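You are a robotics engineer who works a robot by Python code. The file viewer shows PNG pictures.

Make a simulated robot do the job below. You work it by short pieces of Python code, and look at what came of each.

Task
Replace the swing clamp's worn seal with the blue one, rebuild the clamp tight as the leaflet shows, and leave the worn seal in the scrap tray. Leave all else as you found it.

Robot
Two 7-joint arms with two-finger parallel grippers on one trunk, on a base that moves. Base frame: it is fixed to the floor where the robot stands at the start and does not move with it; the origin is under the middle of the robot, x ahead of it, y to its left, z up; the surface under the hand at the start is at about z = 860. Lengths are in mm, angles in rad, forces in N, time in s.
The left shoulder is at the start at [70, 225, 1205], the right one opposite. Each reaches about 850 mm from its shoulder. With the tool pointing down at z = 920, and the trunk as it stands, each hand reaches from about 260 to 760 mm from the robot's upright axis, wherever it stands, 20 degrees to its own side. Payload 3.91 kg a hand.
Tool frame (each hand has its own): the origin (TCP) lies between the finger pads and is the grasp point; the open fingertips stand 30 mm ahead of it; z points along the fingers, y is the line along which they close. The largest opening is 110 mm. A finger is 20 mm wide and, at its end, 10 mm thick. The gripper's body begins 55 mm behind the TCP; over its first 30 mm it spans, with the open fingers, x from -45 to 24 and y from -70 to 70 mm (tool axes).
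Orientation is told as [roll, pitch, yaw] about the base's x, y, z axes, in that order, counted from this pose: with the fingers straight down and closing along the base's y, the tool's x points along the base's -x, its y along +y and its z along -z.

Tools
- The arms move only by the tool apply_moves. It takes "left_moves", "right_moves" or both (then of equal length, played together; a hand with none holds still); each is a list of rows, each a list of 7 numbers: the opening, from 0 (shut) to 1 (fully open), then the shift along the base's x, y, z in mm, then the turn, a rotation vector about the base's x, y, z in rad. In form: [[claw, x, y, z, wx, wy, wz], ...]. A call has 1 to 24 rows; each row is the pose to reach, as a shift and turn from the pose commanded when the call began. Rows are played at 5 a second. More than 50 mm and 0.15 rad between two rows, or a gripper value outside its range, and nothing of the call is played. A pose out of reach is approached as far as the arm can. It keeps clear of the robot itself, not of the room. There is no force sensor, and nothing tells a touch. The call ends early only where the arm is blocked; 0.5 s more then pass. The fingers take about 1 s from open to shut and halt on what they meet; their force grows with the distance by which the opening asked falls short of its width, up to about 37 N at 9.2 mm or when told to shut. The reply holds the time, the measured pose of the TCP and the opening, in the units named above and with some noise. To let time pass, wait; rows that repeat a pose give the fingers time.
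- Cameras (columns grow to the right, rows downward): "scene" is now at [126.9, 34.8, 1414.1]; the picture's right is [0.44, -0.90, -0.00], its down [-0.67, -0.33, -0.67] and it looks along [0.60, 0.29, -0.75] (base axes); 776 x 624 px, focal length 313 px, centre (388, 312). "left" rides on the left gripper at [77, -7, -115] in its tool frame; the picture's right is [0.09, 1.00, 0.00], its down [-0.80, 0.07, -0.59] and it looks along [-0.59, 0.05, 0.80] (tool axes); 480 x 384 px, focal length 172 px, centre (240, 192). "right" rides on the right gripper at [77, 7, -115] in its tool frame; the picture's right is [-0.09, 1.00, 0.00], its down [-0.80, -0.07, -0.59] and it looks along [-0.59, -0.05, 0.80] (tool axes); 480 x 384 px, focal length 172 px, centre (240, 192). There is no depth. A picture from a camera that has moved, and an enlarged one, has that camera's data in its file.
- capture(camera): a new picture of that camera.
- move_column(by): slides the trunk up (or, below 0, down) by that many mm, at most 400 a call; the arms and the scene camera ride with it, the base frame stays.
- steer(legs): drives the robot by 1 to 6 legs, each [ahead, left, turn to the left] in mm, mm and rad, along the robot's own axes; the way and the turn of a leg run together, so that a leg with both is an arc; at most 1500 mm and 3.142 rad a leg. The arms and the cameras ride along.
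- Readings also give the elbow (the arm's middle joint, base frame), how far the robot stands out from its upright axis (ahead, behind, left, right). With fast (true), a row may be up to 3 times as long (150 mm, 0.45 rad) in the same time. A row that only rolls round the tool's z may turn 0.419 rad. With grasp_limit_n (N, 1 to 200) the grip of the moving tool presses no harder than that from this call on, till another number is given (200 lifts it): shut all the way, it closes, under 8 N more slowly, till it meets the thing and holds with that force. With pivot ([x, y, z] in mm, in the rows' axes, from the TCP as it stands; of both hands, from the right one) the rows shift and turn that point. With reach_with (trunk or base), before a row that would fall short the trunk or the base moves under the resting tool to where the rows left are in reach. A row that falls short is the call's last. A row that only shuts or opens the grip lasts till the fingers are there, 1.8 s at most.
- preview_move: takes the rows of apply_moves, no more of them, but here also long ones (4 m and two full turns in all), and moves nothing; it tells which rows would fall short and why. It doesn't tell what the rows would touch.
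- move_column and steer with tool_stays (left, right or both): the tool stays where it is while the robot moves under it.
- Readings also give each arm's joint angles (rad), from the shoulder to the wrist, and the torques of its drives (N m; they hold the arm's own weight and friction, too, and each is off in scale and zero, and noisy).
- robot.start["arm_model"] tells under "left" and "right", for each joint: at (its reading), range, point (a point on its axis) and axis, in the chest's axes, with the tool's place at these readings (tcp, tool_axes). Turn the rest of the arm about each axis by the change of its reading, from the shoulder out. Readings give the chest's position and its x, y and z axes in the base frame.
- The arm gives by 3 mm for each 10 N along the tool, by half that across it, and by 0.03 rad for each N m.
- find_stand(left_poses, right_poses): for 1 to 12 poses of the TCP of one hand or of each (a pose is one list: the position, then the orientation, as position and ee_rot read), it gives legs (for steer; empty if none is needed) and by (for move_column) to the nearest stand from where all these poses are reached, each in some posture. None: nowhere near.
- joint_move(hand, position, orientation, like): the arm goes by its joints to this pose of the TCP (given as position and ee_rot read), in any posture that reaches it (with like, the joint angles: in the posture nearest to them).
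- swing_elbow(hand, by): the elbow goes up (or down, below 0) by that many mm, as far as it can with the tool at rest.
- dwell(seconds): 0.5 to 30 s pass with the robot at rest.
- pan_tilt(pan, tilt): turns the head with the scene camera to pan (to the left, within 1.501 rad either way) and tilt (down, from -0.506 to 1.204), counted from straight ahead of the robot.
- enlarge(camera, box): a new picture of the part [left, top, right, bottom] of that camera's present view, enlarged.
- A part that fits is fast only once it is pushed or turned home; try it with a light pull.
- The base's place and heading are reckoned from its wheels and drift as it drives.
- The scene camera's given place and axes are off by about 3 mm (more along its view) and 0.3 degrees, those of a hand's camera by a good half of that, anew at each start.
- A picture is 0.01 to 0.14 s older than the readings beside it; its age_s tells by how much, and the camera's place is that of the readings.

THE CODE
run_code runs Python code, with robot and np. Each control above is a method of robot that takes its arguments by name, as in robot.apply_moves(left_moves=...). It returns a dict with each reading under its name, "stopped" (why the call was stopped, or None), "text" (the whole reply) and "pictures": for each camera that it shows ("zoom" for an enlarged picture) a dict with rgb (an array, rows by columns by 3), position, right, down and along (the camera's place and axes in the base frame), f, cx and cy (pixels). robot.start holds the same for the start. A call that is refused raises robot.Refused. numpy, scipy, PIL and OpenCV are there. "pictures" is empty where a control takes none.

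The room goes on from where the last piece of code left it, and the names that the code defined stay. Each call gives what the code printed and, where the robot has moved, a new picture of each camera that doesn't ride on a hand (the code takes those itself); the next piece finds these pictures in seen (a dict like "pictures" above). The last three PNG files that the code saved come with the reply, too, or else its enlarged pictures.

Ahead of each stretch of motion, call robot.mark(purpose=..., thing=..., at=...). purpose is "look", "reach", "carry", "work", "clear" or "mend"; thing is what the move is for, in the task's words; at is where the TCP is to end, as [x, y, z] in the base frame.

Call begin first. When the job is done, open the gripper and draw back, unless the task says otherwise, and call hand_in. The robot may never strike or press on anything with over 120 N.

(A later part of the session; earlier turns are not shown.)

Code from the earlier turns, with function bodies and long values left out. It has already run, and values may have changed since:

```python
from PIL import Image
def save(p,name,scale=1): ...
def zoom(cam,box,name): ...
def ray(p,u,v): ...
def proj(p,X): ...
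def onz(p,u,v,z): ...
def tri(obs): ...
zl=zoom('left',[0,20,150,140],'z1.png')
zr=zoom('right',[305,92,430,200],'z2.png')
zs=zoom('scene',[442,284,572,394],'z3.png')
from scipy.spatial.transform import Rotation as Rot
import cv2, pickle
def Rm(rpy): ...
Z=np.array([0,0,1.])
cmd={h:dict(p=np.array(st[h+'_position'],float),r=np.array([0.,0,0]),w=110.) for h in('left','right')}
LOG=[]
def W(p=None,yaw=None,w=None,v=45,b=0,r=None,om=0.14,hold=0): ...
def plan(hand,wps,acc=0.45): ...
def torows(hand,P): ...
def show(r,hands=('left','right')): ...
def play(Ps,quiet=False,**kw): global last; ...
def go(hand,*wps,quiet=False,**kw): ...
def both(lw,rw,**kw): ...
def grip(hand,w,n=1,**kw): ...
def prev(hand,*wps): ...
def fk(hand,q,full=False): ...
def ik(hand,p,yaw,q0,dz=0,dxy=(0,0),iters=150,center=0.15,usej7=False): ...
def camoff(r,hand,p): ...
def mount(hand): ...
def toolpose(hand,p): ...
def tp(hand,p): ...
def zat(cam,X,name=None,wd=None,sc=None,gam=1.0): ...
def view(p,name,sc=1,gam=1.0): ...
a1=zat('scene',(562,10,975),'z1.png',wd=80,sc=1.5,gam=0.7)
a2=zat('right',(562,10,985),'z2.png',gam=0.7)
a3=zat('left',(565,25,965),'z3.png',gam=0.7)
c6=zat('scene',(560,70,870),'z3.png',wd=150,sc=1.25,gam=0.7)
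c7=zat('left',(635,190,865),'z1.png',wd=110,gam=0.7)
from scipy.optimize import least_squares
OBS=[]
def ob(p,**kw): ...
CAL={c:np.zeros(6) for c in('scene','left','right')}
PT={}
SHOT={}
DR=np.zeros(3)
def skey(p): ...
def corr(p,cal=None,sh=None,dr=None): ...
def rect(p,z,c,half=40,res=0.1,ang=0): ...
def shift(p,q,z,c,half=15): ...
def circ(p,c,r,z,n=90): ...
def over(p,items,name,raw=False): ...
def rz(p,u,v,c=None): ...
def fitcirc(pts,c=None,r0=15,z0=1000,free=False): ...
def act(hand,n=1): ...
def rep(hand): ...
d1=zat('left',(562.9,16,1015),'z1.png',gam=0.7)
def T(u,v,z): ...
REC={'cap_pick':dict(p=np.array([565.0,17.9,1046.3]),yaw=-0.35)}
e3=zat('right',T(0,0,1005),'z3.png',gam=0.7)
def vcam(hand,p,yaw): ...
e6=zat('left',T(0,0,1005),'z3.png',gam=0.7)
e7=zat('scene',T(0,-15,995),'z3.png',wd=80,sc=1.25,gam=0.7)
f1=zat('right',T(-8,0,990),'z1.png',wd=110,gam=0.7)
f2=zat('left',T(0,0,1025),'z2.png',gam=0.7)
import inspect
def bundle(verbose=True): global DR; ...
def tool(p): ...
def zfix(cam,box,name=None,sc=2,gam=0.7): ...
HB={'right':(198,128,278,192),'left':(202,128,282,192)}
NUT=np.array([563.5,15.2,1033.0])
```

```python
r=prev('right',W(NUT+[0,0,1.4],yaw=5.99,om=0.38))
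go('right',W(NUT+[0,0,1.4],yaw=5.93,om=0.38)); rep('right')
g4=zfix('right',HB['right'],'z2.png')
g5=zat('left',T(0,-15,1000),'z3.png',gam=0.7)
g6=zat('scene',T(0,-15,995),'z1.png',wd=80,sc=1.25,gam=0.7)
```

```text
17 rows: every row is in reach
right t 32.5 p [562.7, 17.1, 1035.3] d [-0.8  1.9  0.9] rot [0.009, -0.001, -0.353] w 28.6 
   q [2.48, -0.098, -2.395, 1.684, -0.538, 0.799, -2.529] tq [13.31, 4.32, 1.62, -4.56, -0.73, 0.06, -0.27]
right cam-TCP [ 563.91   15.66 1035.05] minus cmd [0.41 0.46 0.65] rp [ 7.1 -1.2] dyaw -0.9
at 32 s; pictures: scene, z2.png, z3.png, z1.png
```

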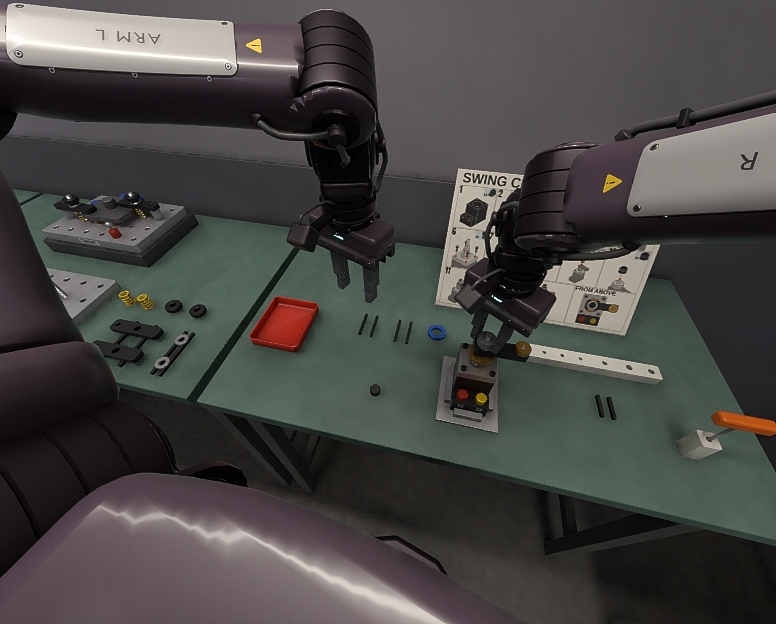

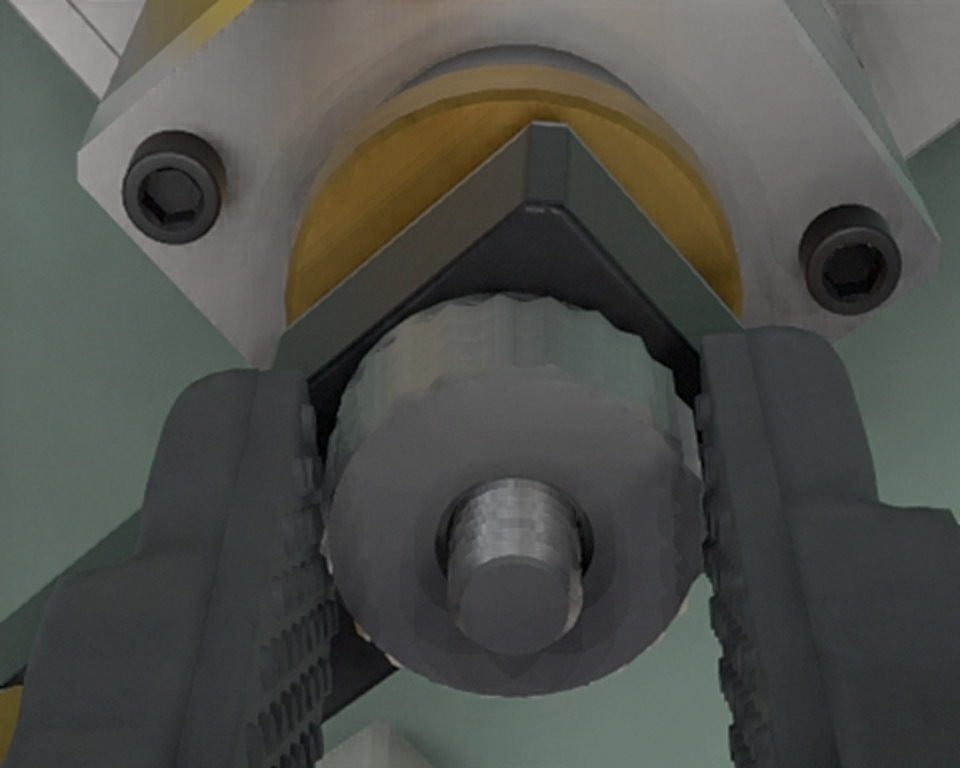

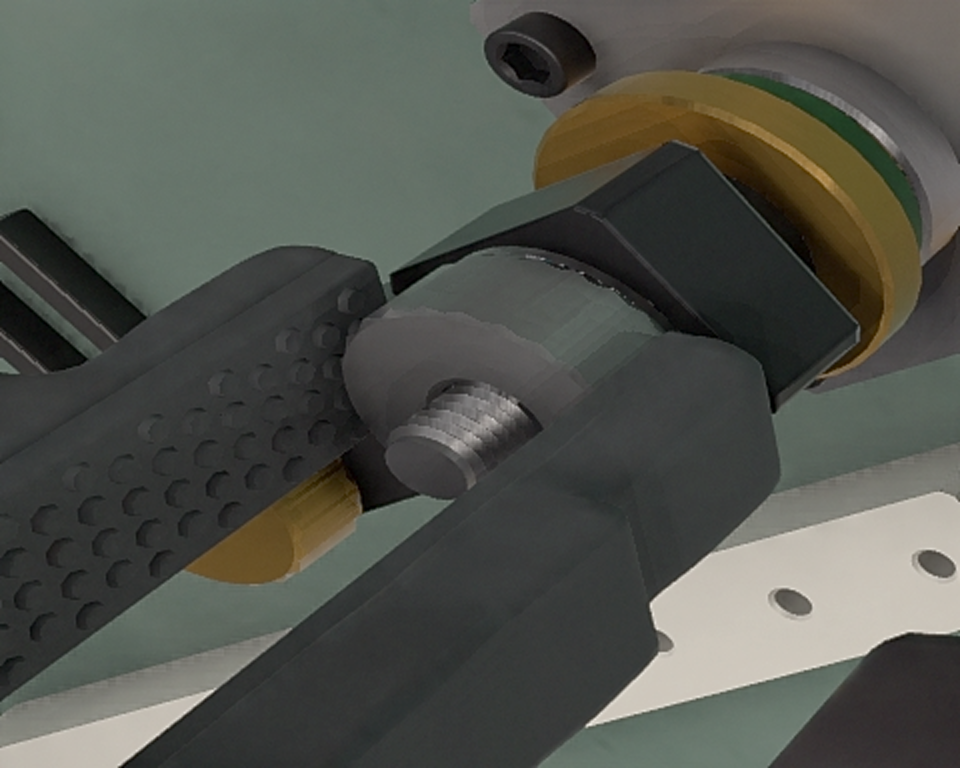

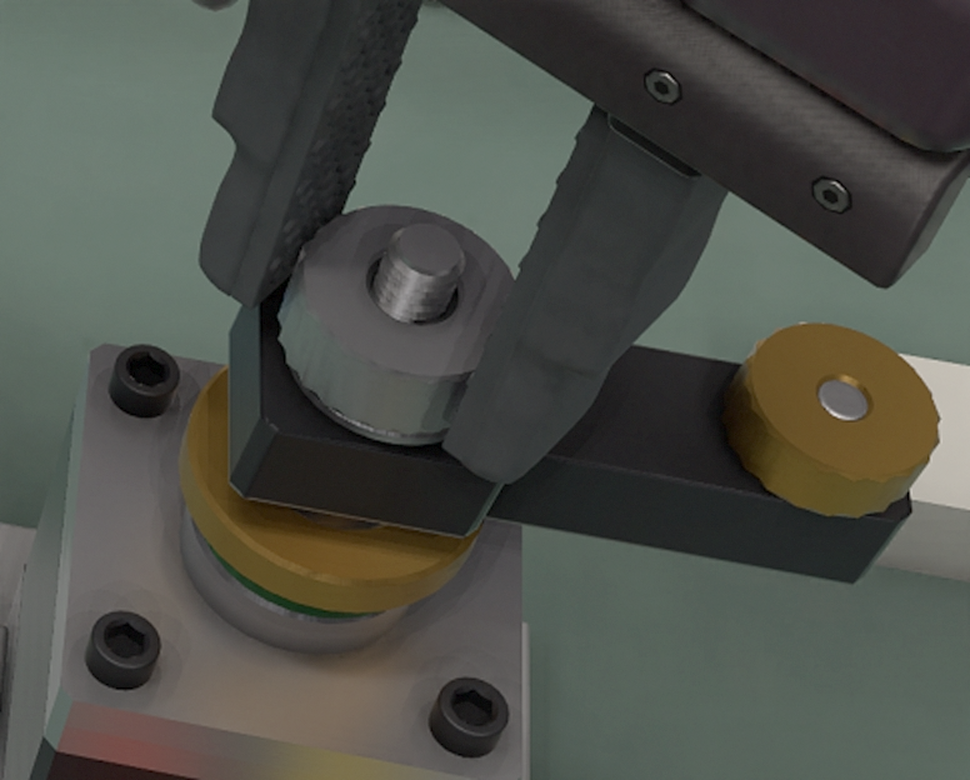

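```python
def seq(hand,*parts,**kw):
    """parts: ('g',width) grip-only row, or list of waypoints"""
    c0=dict(cmd[hand]); rows=[]
    for pt in parts:
        c=cmd[hand]
        P=np.array([np.r_[c['p'],c['r'],pt[1]]]) if isinstance(pt,tuple) else plan(hand,pt,acc=kw.get('acc',0.6))
        rows.append(P); s=P[-1]; cmd[hand]=dict(p=s[:3].copy(),r=s[3:6].copy(),w=s[6])
    cmd[hand]=c0; kw.pop('acc',None)
    return play({hand:np.vstack(rows)},**kw)
def brief(r,h): print('t',r['t'],(np.array(r[h+'_position'])-cmd[h]['p']).round(1),r[h+'_ee_rot'],'w',r[h+'_gripper_width'],'q',r[h+'_joint angles'][2],r[h+'_joint angles'][4],r[h+'_joint angles'][6],'tq7',r[h+'_joint torques'][6])
nut_turn=5.70
def nut_off(y0=0.2,y1=6.3):
    global nut_turn
    r=seq('right',('g',38),[W(yaw=y0,om=0.4)],quiet=True); brief(r,'right')
    dz=1.5*(y1-y0)/(2*np.pi)
    r=seq('right',('g',0),[W(cmd['right']['p']+[0,0,dz],yaw=y1,om=0.4)],quiet=True); brief(r,'right'); nut_turn+=y1-y0
for i in range(5): nut_off()
print(nut_turn/2/np.pi,cmd['right'])
g7=zfix('right',HB['right'],'z2.png')
g8=zat('left',T(0,-15,1000),'z3.png',gam=0.7)
```

```text
t 36.6 [ 0.4 -0.2  0.2] [0.001, -0.004, 0.2] w 38.0 q -1.932 -1.271 2.82 tq7 -0.31
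t 41.1 [ 0.4  2.3 -0.2] [0.007, 0.0, 0.024] w 28.8 q -2.456 -0.419 -2.838 tq7 -0.26
t 45.6 [-0.5  0.2 -0.8] [0.0, 0.004, 0.195] w 38.0 q -1.936 -1.271 2.817 tq7 -0.27
t 50.0 [-0.5  2.9  0.8] [0.008, 0.0, 0.023] w 28.2 q -2.457 -0.414 -2.834 tq7 -0.25
t 54.4 [-0.2 -0.7 -0.8] [-0.002, 0.006, 0.199] w 38.3 q -1.941 -1.265 2.82 tq7 -0.29
t 58.8 [0.2 0.7 0.2] [0.004, 0.004, 0.021] w 28.8 q -2.449 -0.433 -2.845 tq7 -0.24
t 63.1 [0.6 1.  0.3] [0.001, 0.003, 0.196] w 37.8 q -1.937 -1.267 2.819 tq7 -0.24
t 67.7 [-1.1  0.8  0.2] [-0.003, 0.004, 0.014] w 28.8 q -2.456 -0.426 -2.834 tq7 -0.27
t 72.1 [-1.4  0.8  0.7] [-0.002, 0.004, 0.199] w 37.8 q -1.934 -1.274 2.817 tq7 -0.21
t 76.5 [-0.4  0.6 -0.5] [-0.002, -0.001, 0.022] w 28.2 q -2.468 -0.394 -2.822 tq7 -0.18
5.7614089399266115 {'p': array([ 563.5 ,   15.2 , 1041.68]), 'r': array([0. , 0. , 6.3]), 'w': np.float64(0.0)}
at 77 s; pictures: scene, z2.png, z3.png
```

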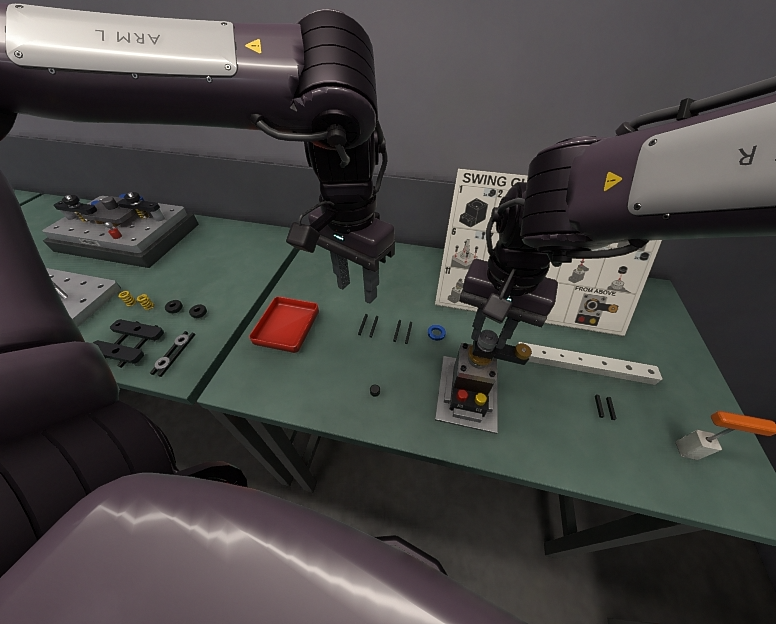

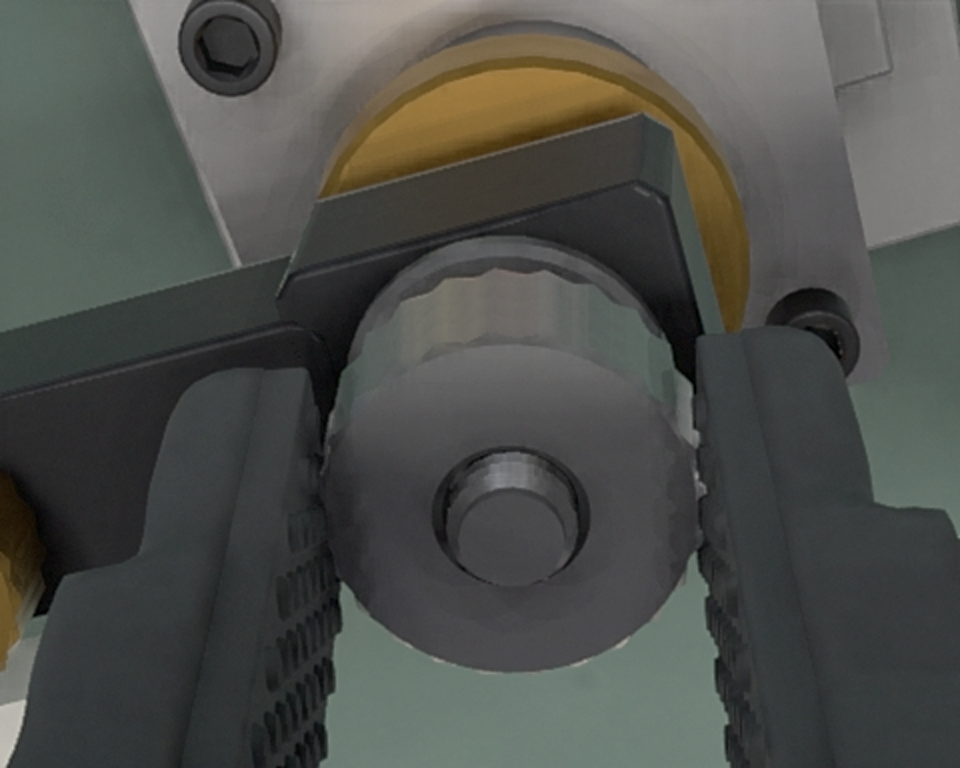

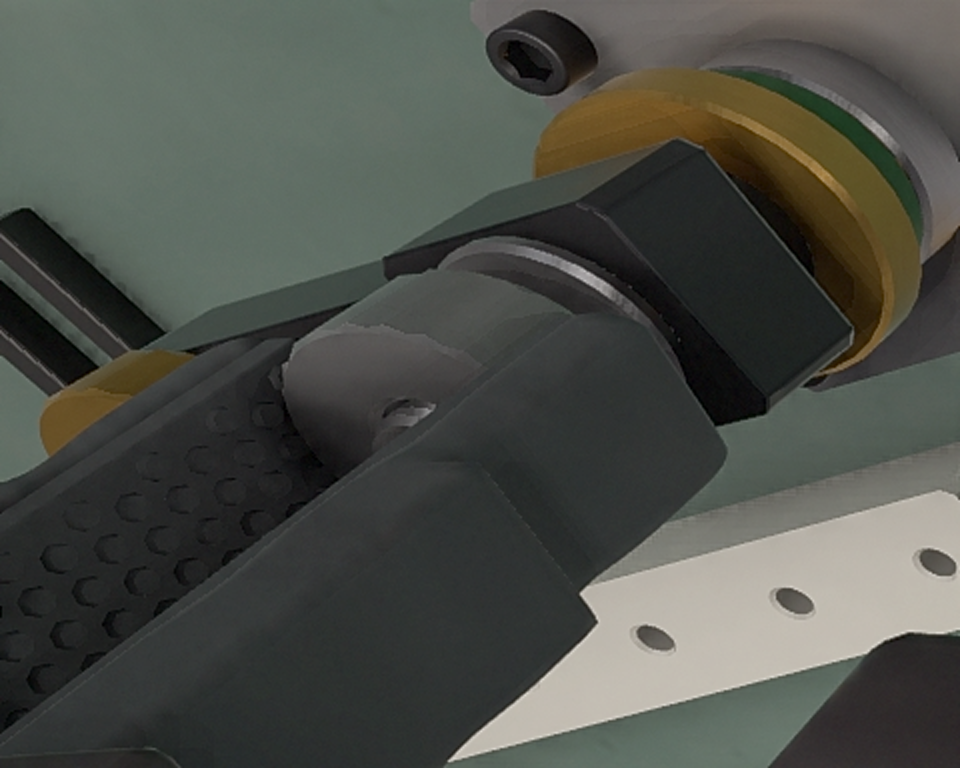

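```python
def nut_off(y0=0.2,y1=6.3,dz0=0):
    global nut_turn
    r=seq('right',('g',38),[W(cmd['right']['p']+[0,0,dz0],yaw=y0,om=0.4)],quiet=True)
    dz=1.25*(y1-y0)/(2*np.pi)
    r=seq('right',('g',0),[W(cmd['right']['p']+[0,0,dz],yaw=y1,om=0.4)],quiet=True); brief(r,'right'); nut_turn+=y1-y0
NS=[]
for i in range(8):
    nut_off(dz0=-1.8 if i==0 else 0); NS.append(zfix('right',HB['right']))
print(nut_turn/2/np.pi,cmd['right'])
g7=zfix('right',HB['right'],'z2.png')
g8=zat('left',T(0,-15,1010),'z3.png',gam=0.7)
g9=zat('scene',T(0,-15,1005),'z1.png',wd=80,sc=1.25,gam=0.7)
```

```text
t 85.5 [ 0.5 -0.5  0.5] [-0.002, 0.0, 0.02] w 28.7 q -2.429 -0.476 -2.869 tq7 -0.18
t 94.5 [1.2 0.5 0.1] [0.0, 0.003, 0.018] w 28.8 q -2.424 -0.487 -2.869 tq7 -0.3
t 103.4 [ 0.1 -0.1 -0.7] [-0.002, 0.001, 0.018] w 27.9 q -2.429 -0.475 -2.866 tq7 -0.17
t 112.4 [-0.2  0.5 -0.6] [-0.001, 0.005, 0.024] w 28.7 q -2.429 -0.473 -2.869 tq7 -0.24
t 121.3 [ 0.8  0.8 -0.1] [-0.003, -0.001, 0.018] w 28.6 q -2.428 -0.478 -2.866 tq7 -0.2
t 130.3 [ 0.2  0.3 -0.2] [-0.001, 0.006, 0.017] w 28.3 q -2.436 -0.463 -2.859 tq7 -0.2
t 139.2 [-1.3  0.1 -0.8] [0.001, 0.0, 0.02] w 28.4 q -2.428 -0.473 -2.866 tq7 -0.24
t 152.5 [ 0.2  0.2 -0.1] [0.003, 0.004, 0.016] w 9.2 q -2.435 -0.459 -2.857 tq7 -0.32
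13.528170162811103 {'p': array([ 563.5 ,   15.2 , 1049.59]), 'r': array([0. , 0. , 6.3]), 'w': np.float64(0.0)}
at 152 s; pictures: scene, z2.png, z3.png, z1.png
```

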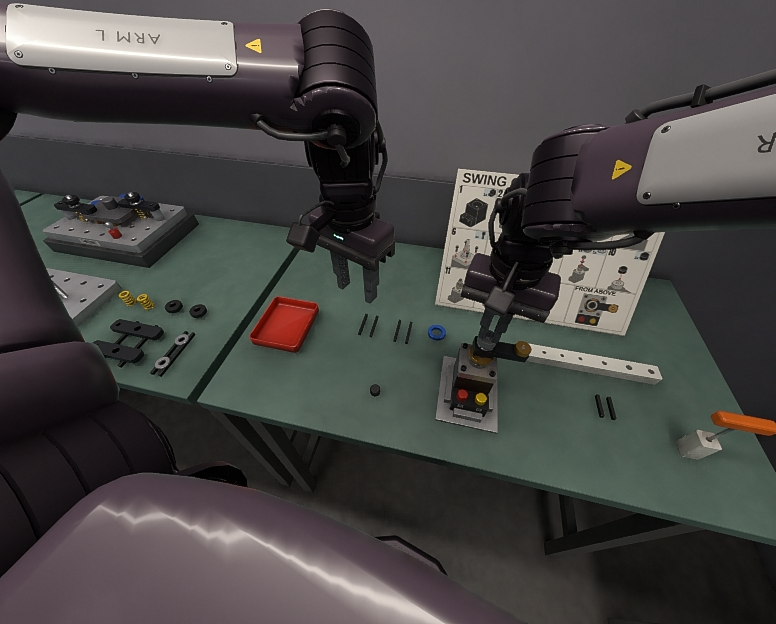

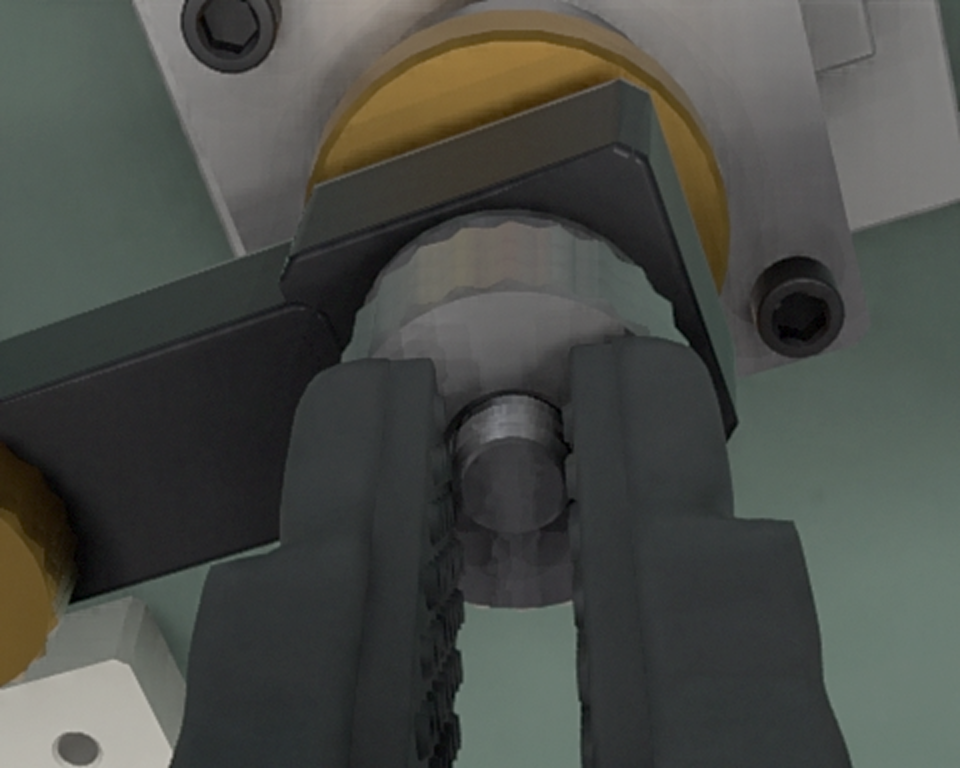

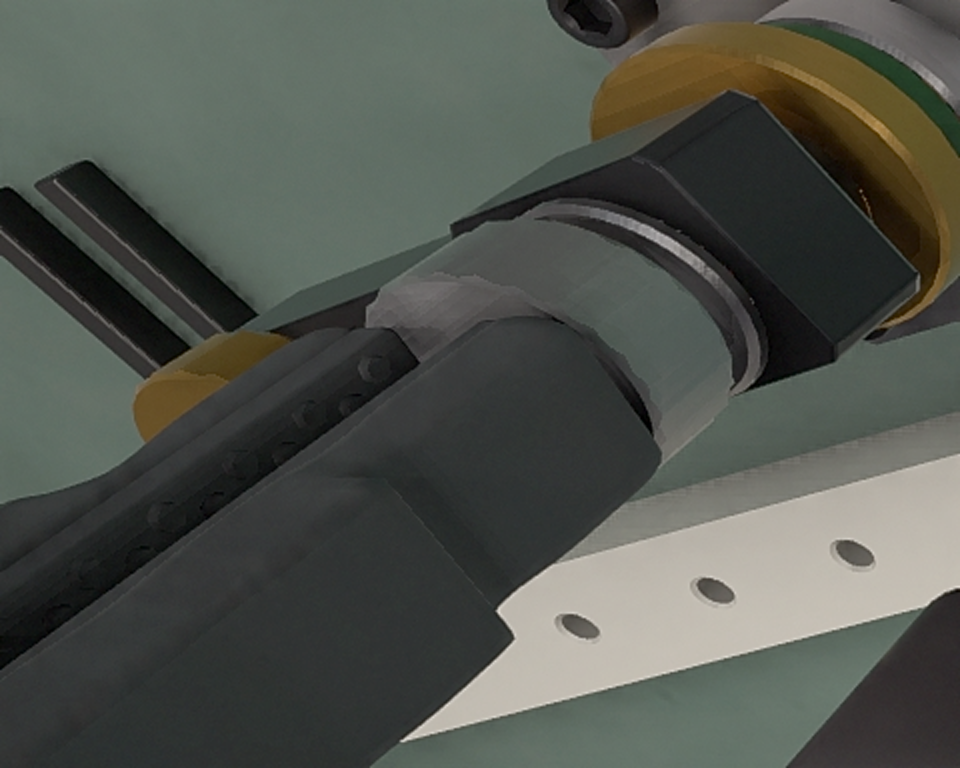

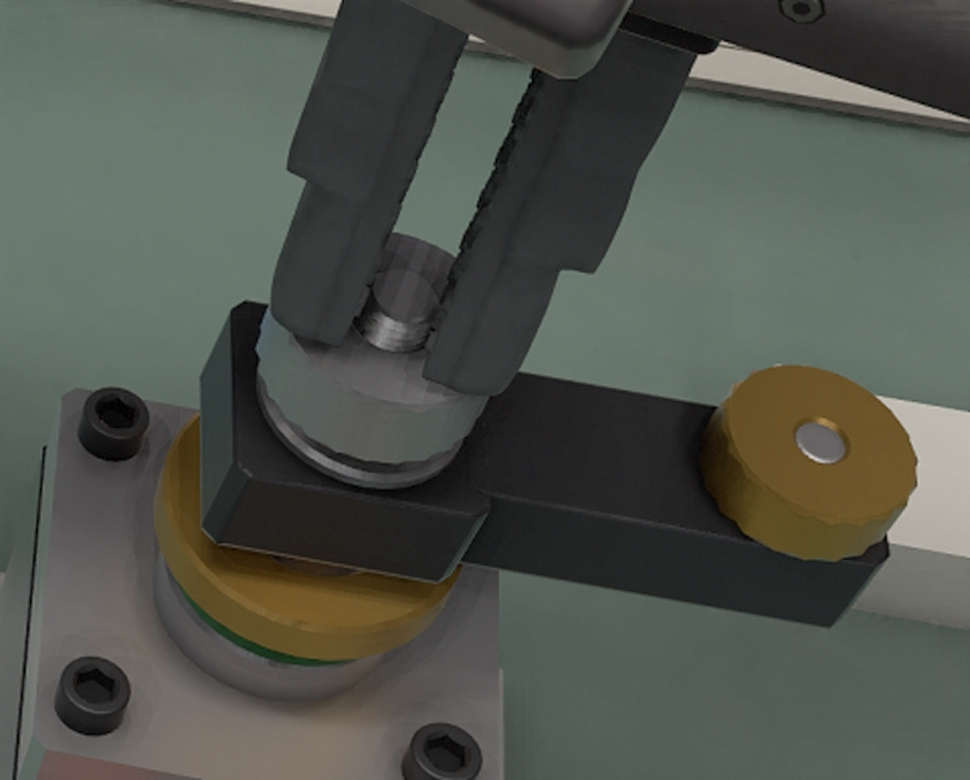

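```python
tiles=[cv2.resize(p['rgb'][150:720,280:760],None,fx=0.7,fy=0.7) for p in NS]
Image.fromarray(np.vstack([np.hstack(tiles[:4]),np.hstack(tiles[4:])])).save('z1.png')
print(LOG[-1][1]['text'])
h1_=zat('left',T(0,0,950),'z2.png',wd=120,gam=0.7)
h2_=zat('scene',T(0,0,930),'z3.png',wd=130,sc=1.25,gam=0.7)
```

```text
t: 152.5
left_position: [523.5, 228.3, 1090.5]
left_ee_rot: [-0.002, -0.001, -0.149]
left_gripper_width: 44.4
left_joint angles: [2.524, 0.82, -2.241, 2.011, -1.4, 0.578, 2.449]
left_joint torques: [11.18, -4.87, 6.53, -5.03, 0.03, -0.01, 0.02]
left_elbow: [301.2, 421.2, 1374.4]
right_position: [563.7, 15.4, 1049.5]
right_ee_rot: [0.003, 0.004, 0.016]
right_gripper_width: 9.2
right_joint angles: [2.538, -0.12, -2.435, 1.679, -0.459, 0.862, -2.857]
right_joint torques: [12.77, 4.09, 1.73, -6.0, -0.19, -0.23, -0.32]
right_elbow: [346.2, -186.4, 1439.2]
right joints allow a turn about the tool's z of: [6.283, -0.175]
trunk travel left (down, up): [-700.0, 240.0]
robot x, y, heading: [96.0, -11.6, -0.001]
stands out: [519.0, 265.0, 514.0, 285.0]
chest position: [99.6, -9.6, 1204.3]
chest axes: [[1.0, -0.0006, -0.0035], [0.0006, 1.0, -0.0015], [0.0035, 0.0015, 1.0]]
head pan, tilt: [0.454, 0.838]
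at 152 s; pictures: z1.png, z2.png, z3.png
```

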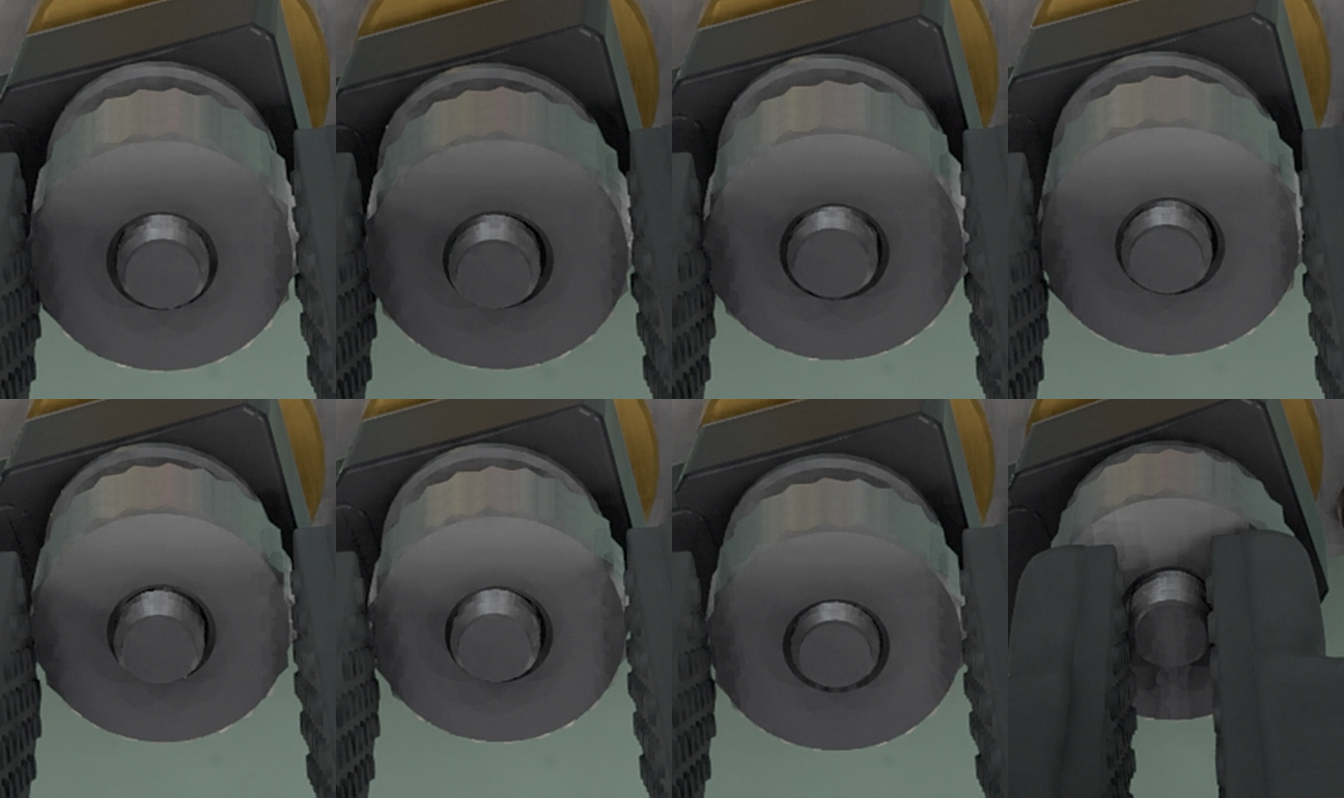

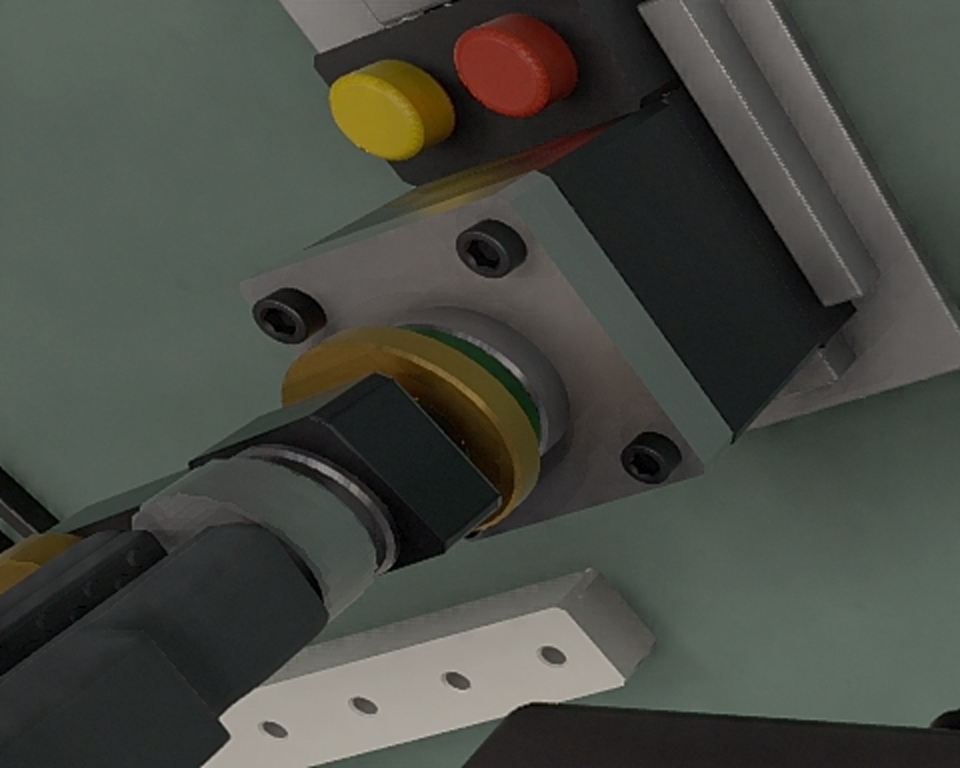

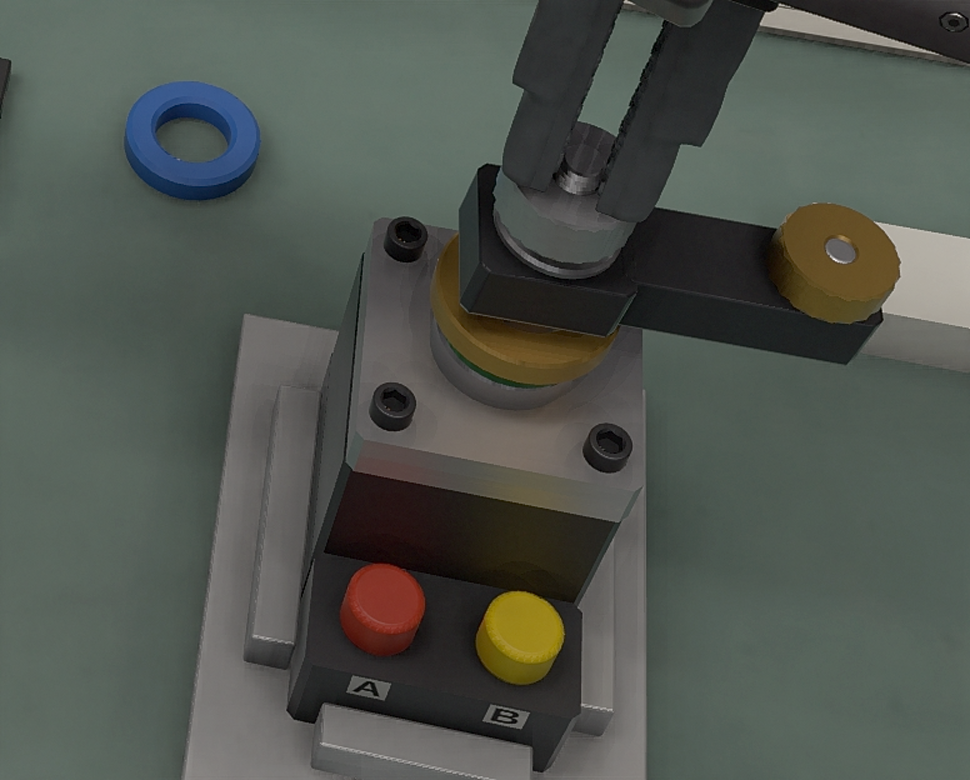

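```python
print('nut top now',fitcirc([(g7,510,284),(g7,520,607),(g8,367,315),(g8,440,276),(g8,640,385),(g9,380,412),(g9,300,385),(g9,258,345)],c=np.array([564.1,15.4])))
print('washer top',fitcirc([(g8,590,207),(g8,680,250),(g8,755,335),(g9,370,478),(g9,300,450)],c=np.array([564.1,15.4])),'bot',fitcirc([(g8,590,199),(g8,690,243),(g8,767,335),(g9,370,490),(g9,290,455)],c=np.array([564.1,15.4])))
robot.mark(purpose='mend',thing='knurled nut',at=[564,15.4,1036.5])
seq('right',('g',40),[W([563.5,15.2,1037],v=12)],('g',0))
REC['nut_pick']=dict(p=cmd['right']['p'].copy(),yaw=6.3)
i1=zfix('right',HB['right'],'z1.png')
robot.mark(purpose='carry',thing='knurled nut',at=T(-40,-150,894).tolist())
go('right',W([563.5,15.2,1047],v=6))
i2=zfix('right',HB['right'],'z2.png')
i3=zat('left',T(0,-15,1010),'z3.png',gam=0.7)
```

```text
nut top now (array([  15.66, 1017.79]), np.float64(3.18))
washer top (array([  18.11, 1006.55]), np.float64(0.41)) bot (array([  19.87, 1006.76]), np.float64(0.59))
right t 154.7 p [564.3, 15.1, 1035.8] d [ 0.8 -0.1 -1.2] rot [-0.001, 0.002, 0.014] w 28.2 
   q [2.515, -0.131, -2.442, 1.684, -0.456, 0.831, -2.852] tq [13.71, 5.09, 2.6, -6.16, -0.05, -0.16, -0.26]
right t 155.6 p [563.8, 16.1, 1047.7] d [0.3 0.9 0.7] rot [-0.001, 0.002, 0.014] w 28.2 
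   q [2.534, -0.126, -2.435, 1.682, -0.461, 0.852, -2.854] tq [14.38, 5.05, 2.88, -5.87, -0.14, -0.18, -0.18]
at 156 s; pictures: scene, z1.png, z2.png, z3.png
```

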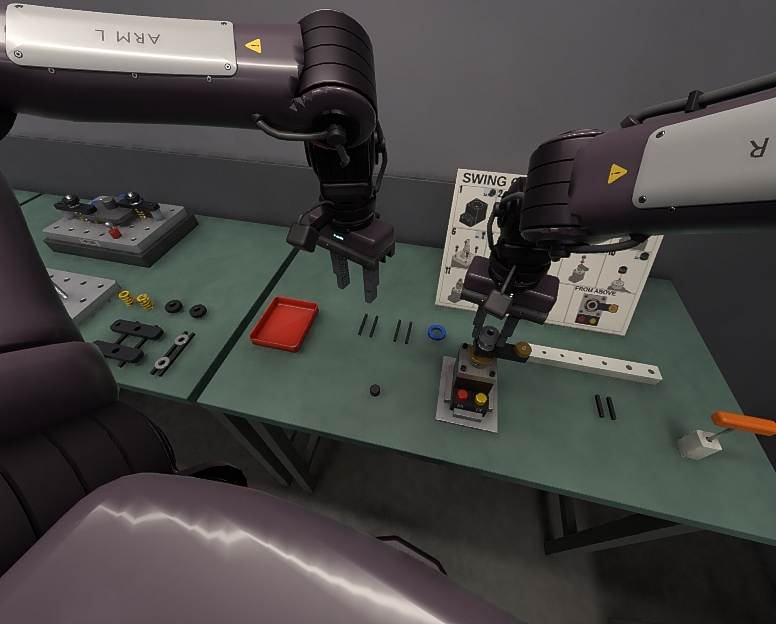

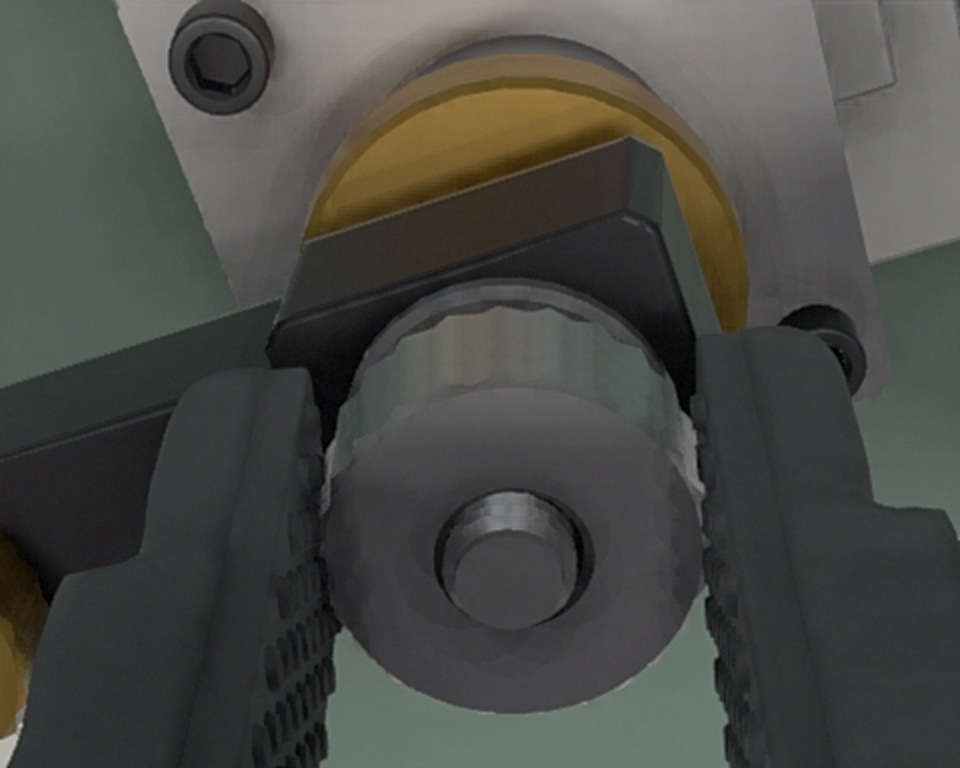

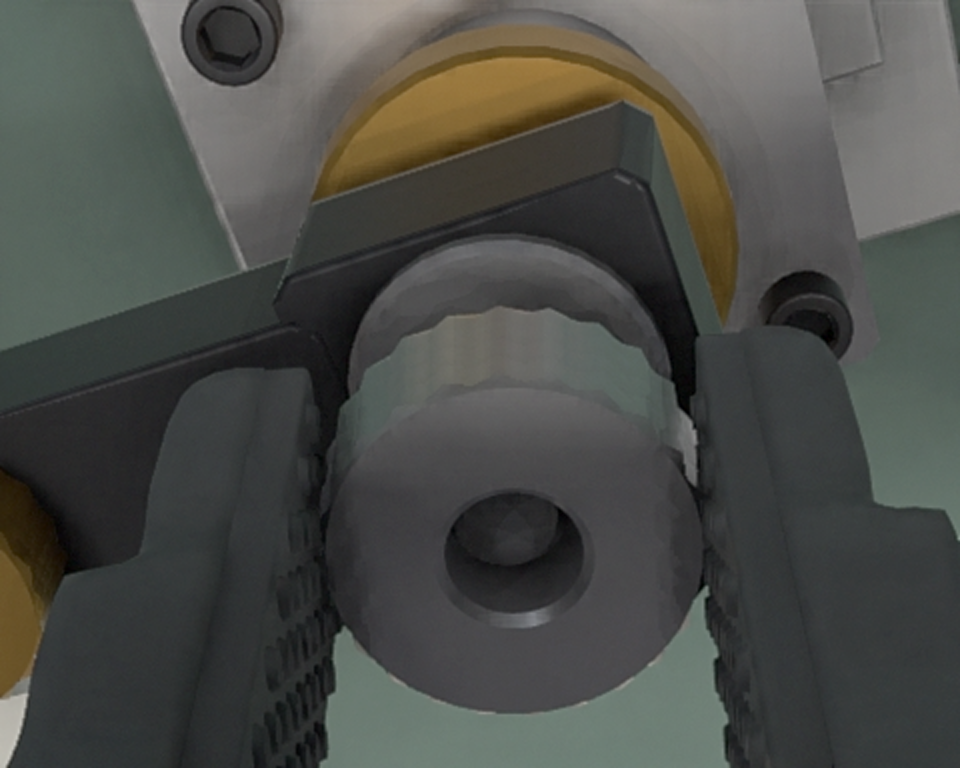

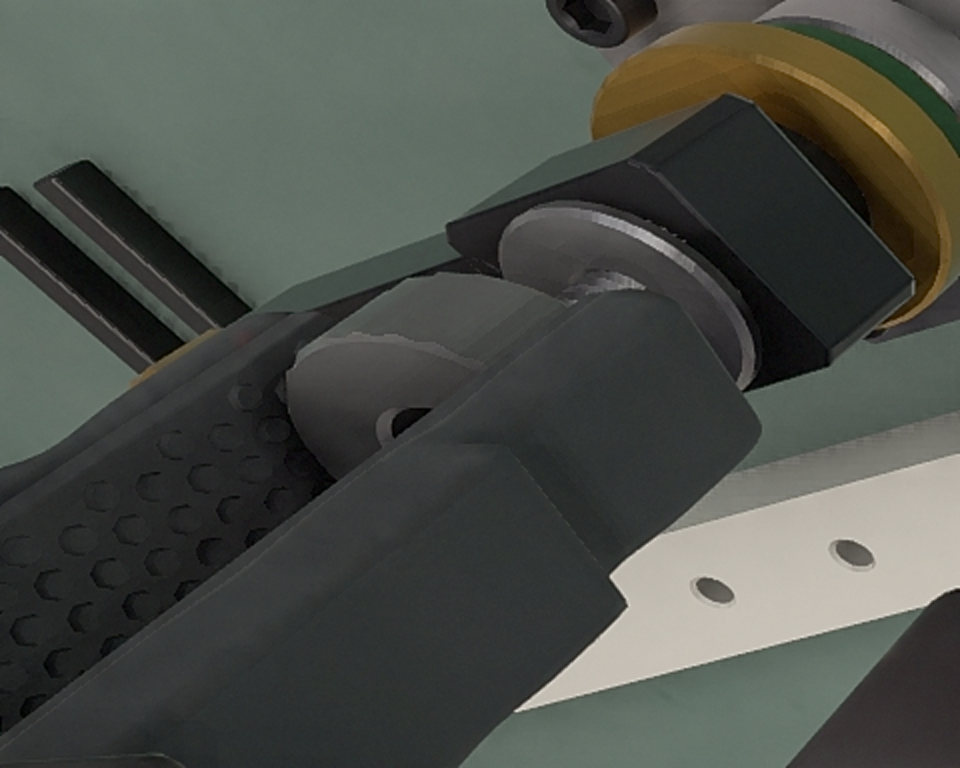

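```python
offR=np.array([0.4,0.4,-0.2])
pn=T(-45,-165,0); print(pn)
c=cmd['right']['p']
go('right',W([563.5,15.2,1060],v=14),W([563.5,15.2,1078],b=14),W(T(-35,-130,1070),b=50,yaw=6.0),W(pn+[0,0,935],b=30,yaw=5.9),W(pn+[0,0,900],v=30),W(pn+[0,0,891.3],v=8)); rep('right')
REC['nut_put']=dict(p=cmd['right']['p'].copy(),yaw=5.9)
j1=zfix('right',HB['right'],'z1.png')
robot.mark(purpose='clear',thing='knurled nut',at=T(0,-215,1085).tolist())
grip('right',42)
j2=zfix('right',HB['right'],'z2.png')
j3=zat('scene',T(0,-15,1000),'z3.png',wd=80,sc=1.25,gam=0.7)
j4=zat('left',T(0,-5,1000),gam=0.7)
```

```text
[ 556.7  -154.91    0.  ]
right t 158.3 p [556.8, -155.7, 890.9] d [ 0.1 -0.8 -0.4] rot [0.002, 0.0, -0.386] w 28.2 
   q [2.182, 0.311, -2.571, 1.89, -0.672, 0.335, -2.892] tq [15.77, -1.41, 5.07, -2.61, -0.12, -0.1, -0.18]
right cam-TCP [ 556.78 -156.27  890.83] minus cmd [ 0.08 -1.36 -0.47] rp [0.4 0.9] dyaw -1.3
right t 159.0 p [556.9, -155.5, 891.4] d [ 0.2 -0.6  0.1] rot [0.001, 0.0, -0.386] w 42.1 
   q [2.182, 0.309, -2.571, 1.888, -0.674, 0.339, -2.892] tq [15.89, -1.07, 5.24, -2.51, -0.11, -0.12, -0.2]
at 159 s; pictures: scene, z1.png, z2.png, z3.png
```

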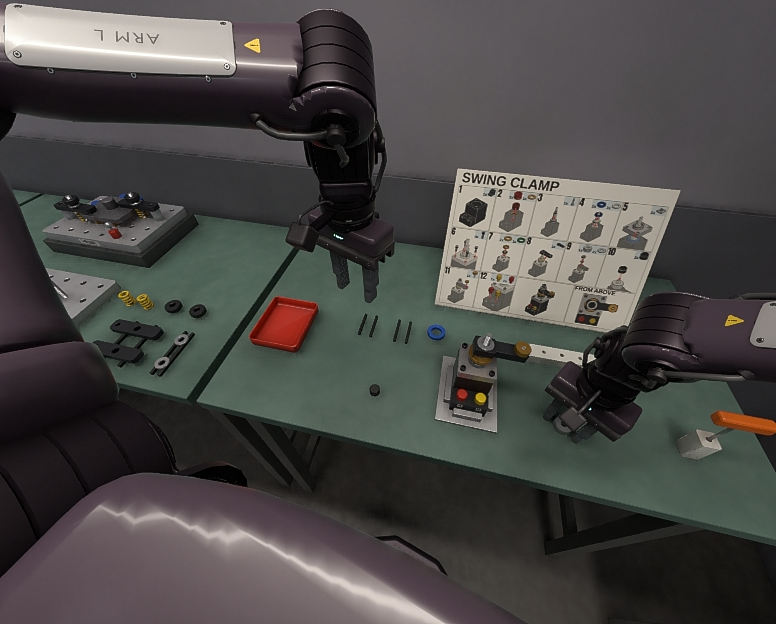

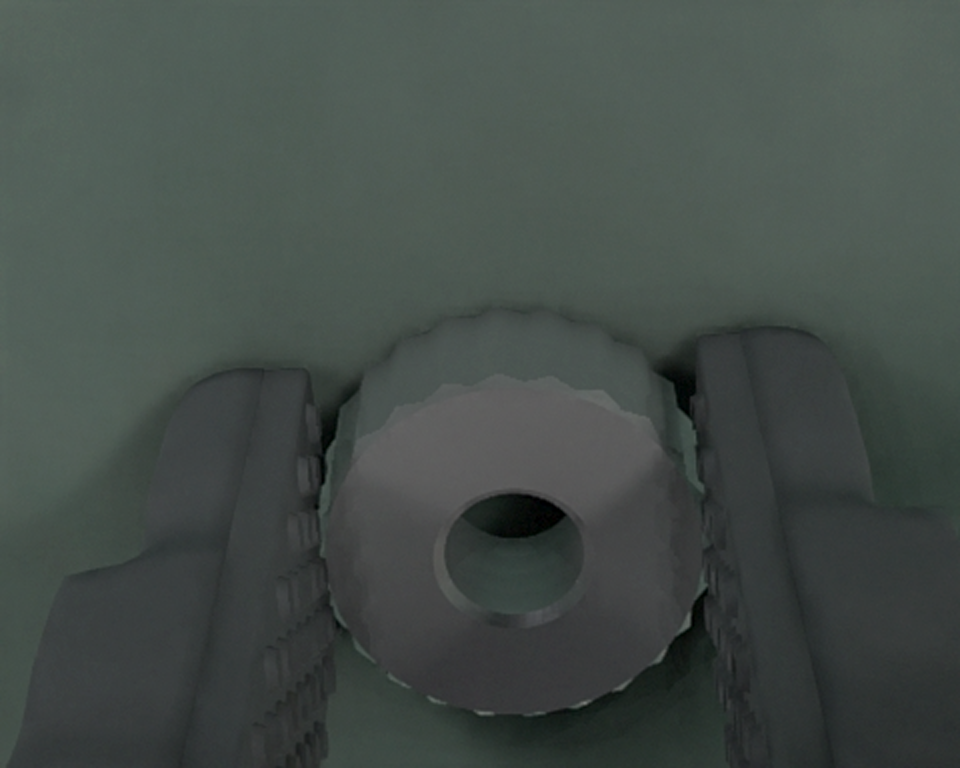

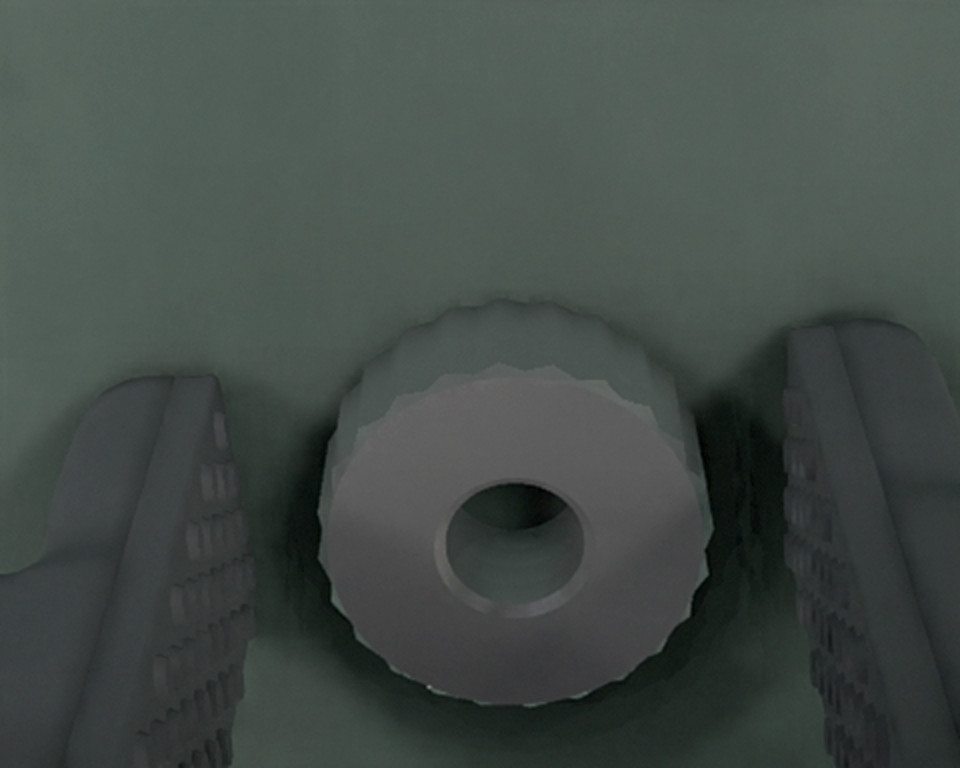

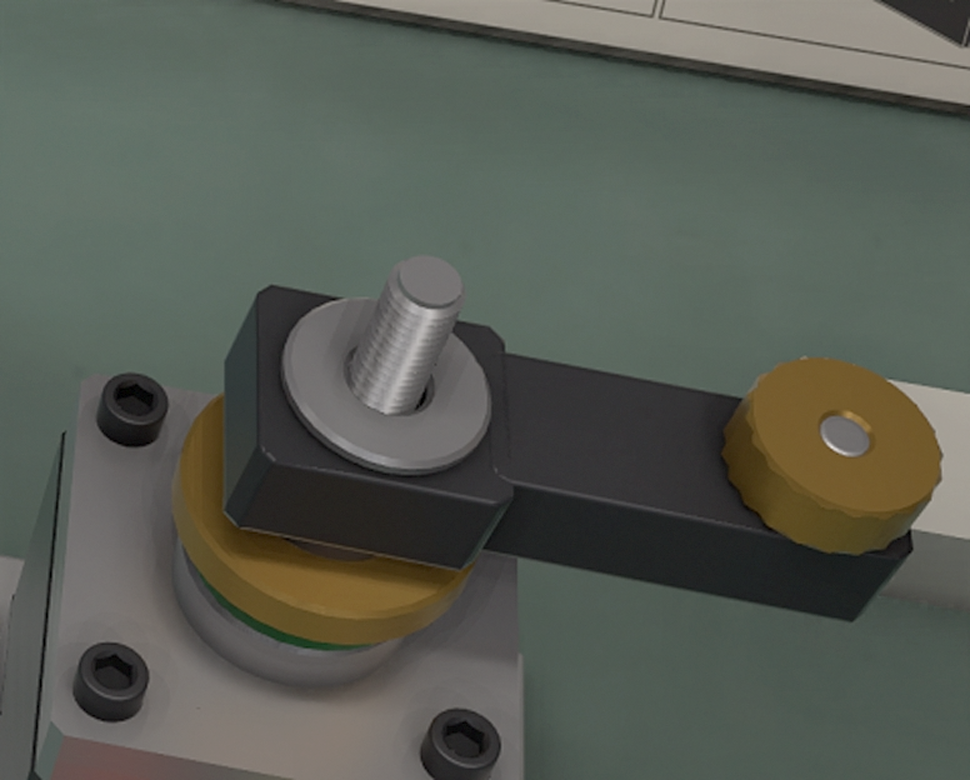

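```python
c=cmd['right']['p']
go('right',W(c+[0,0,35],b=18),W(T(5,-215,1085),yaw=6.3,w=44)); rep('right')
view(j4,'z1.png')
k1=zat('right',T(0,-15,990),'z2.png',gam=0.7)
for nm,a,b in(('An',(252,191),(373,256)),('Af',(281,62),(423,499)),('Bn',(176,178),(508,190)),('Bf',(209,49),(546,445))): print(nm,tri([(corr(c6),*a),(corr(c7),*b)]))
```

```text
right t 160.1 p [569.3, -161.4, 960.3] d [ -47.5   30.8 -124.7] rot [0.0, 0.001, -0.303] w 42.1 
   q [2.349, 0.339, -2.555, 1.897, -0.731, 0.497, -3.007] tq [14.67, -1.12, 4.77, -3.85, -0.22, -0.09, -0.27]
right cam-TCP [ 570.16 -161.94  959.07] minus cmd [ -46.63   30.26 -125.93] rp [0.7 3. ] dyaw -320.8
An (array([601.6, 165.4, 868.1]), array([0.39, 0.39]))
Af (array([659.3, 179.6, 865.8]), array([0.13, 0.13]))
Bn (array([595.7, 190.7, 867.6]), array([0.46, 0.46]))
Bf (array([653.3, 204.8, 866. ]), array([0.01, 0.01]))
at 160 s; pictures: scene, z1.png, z2.png
```

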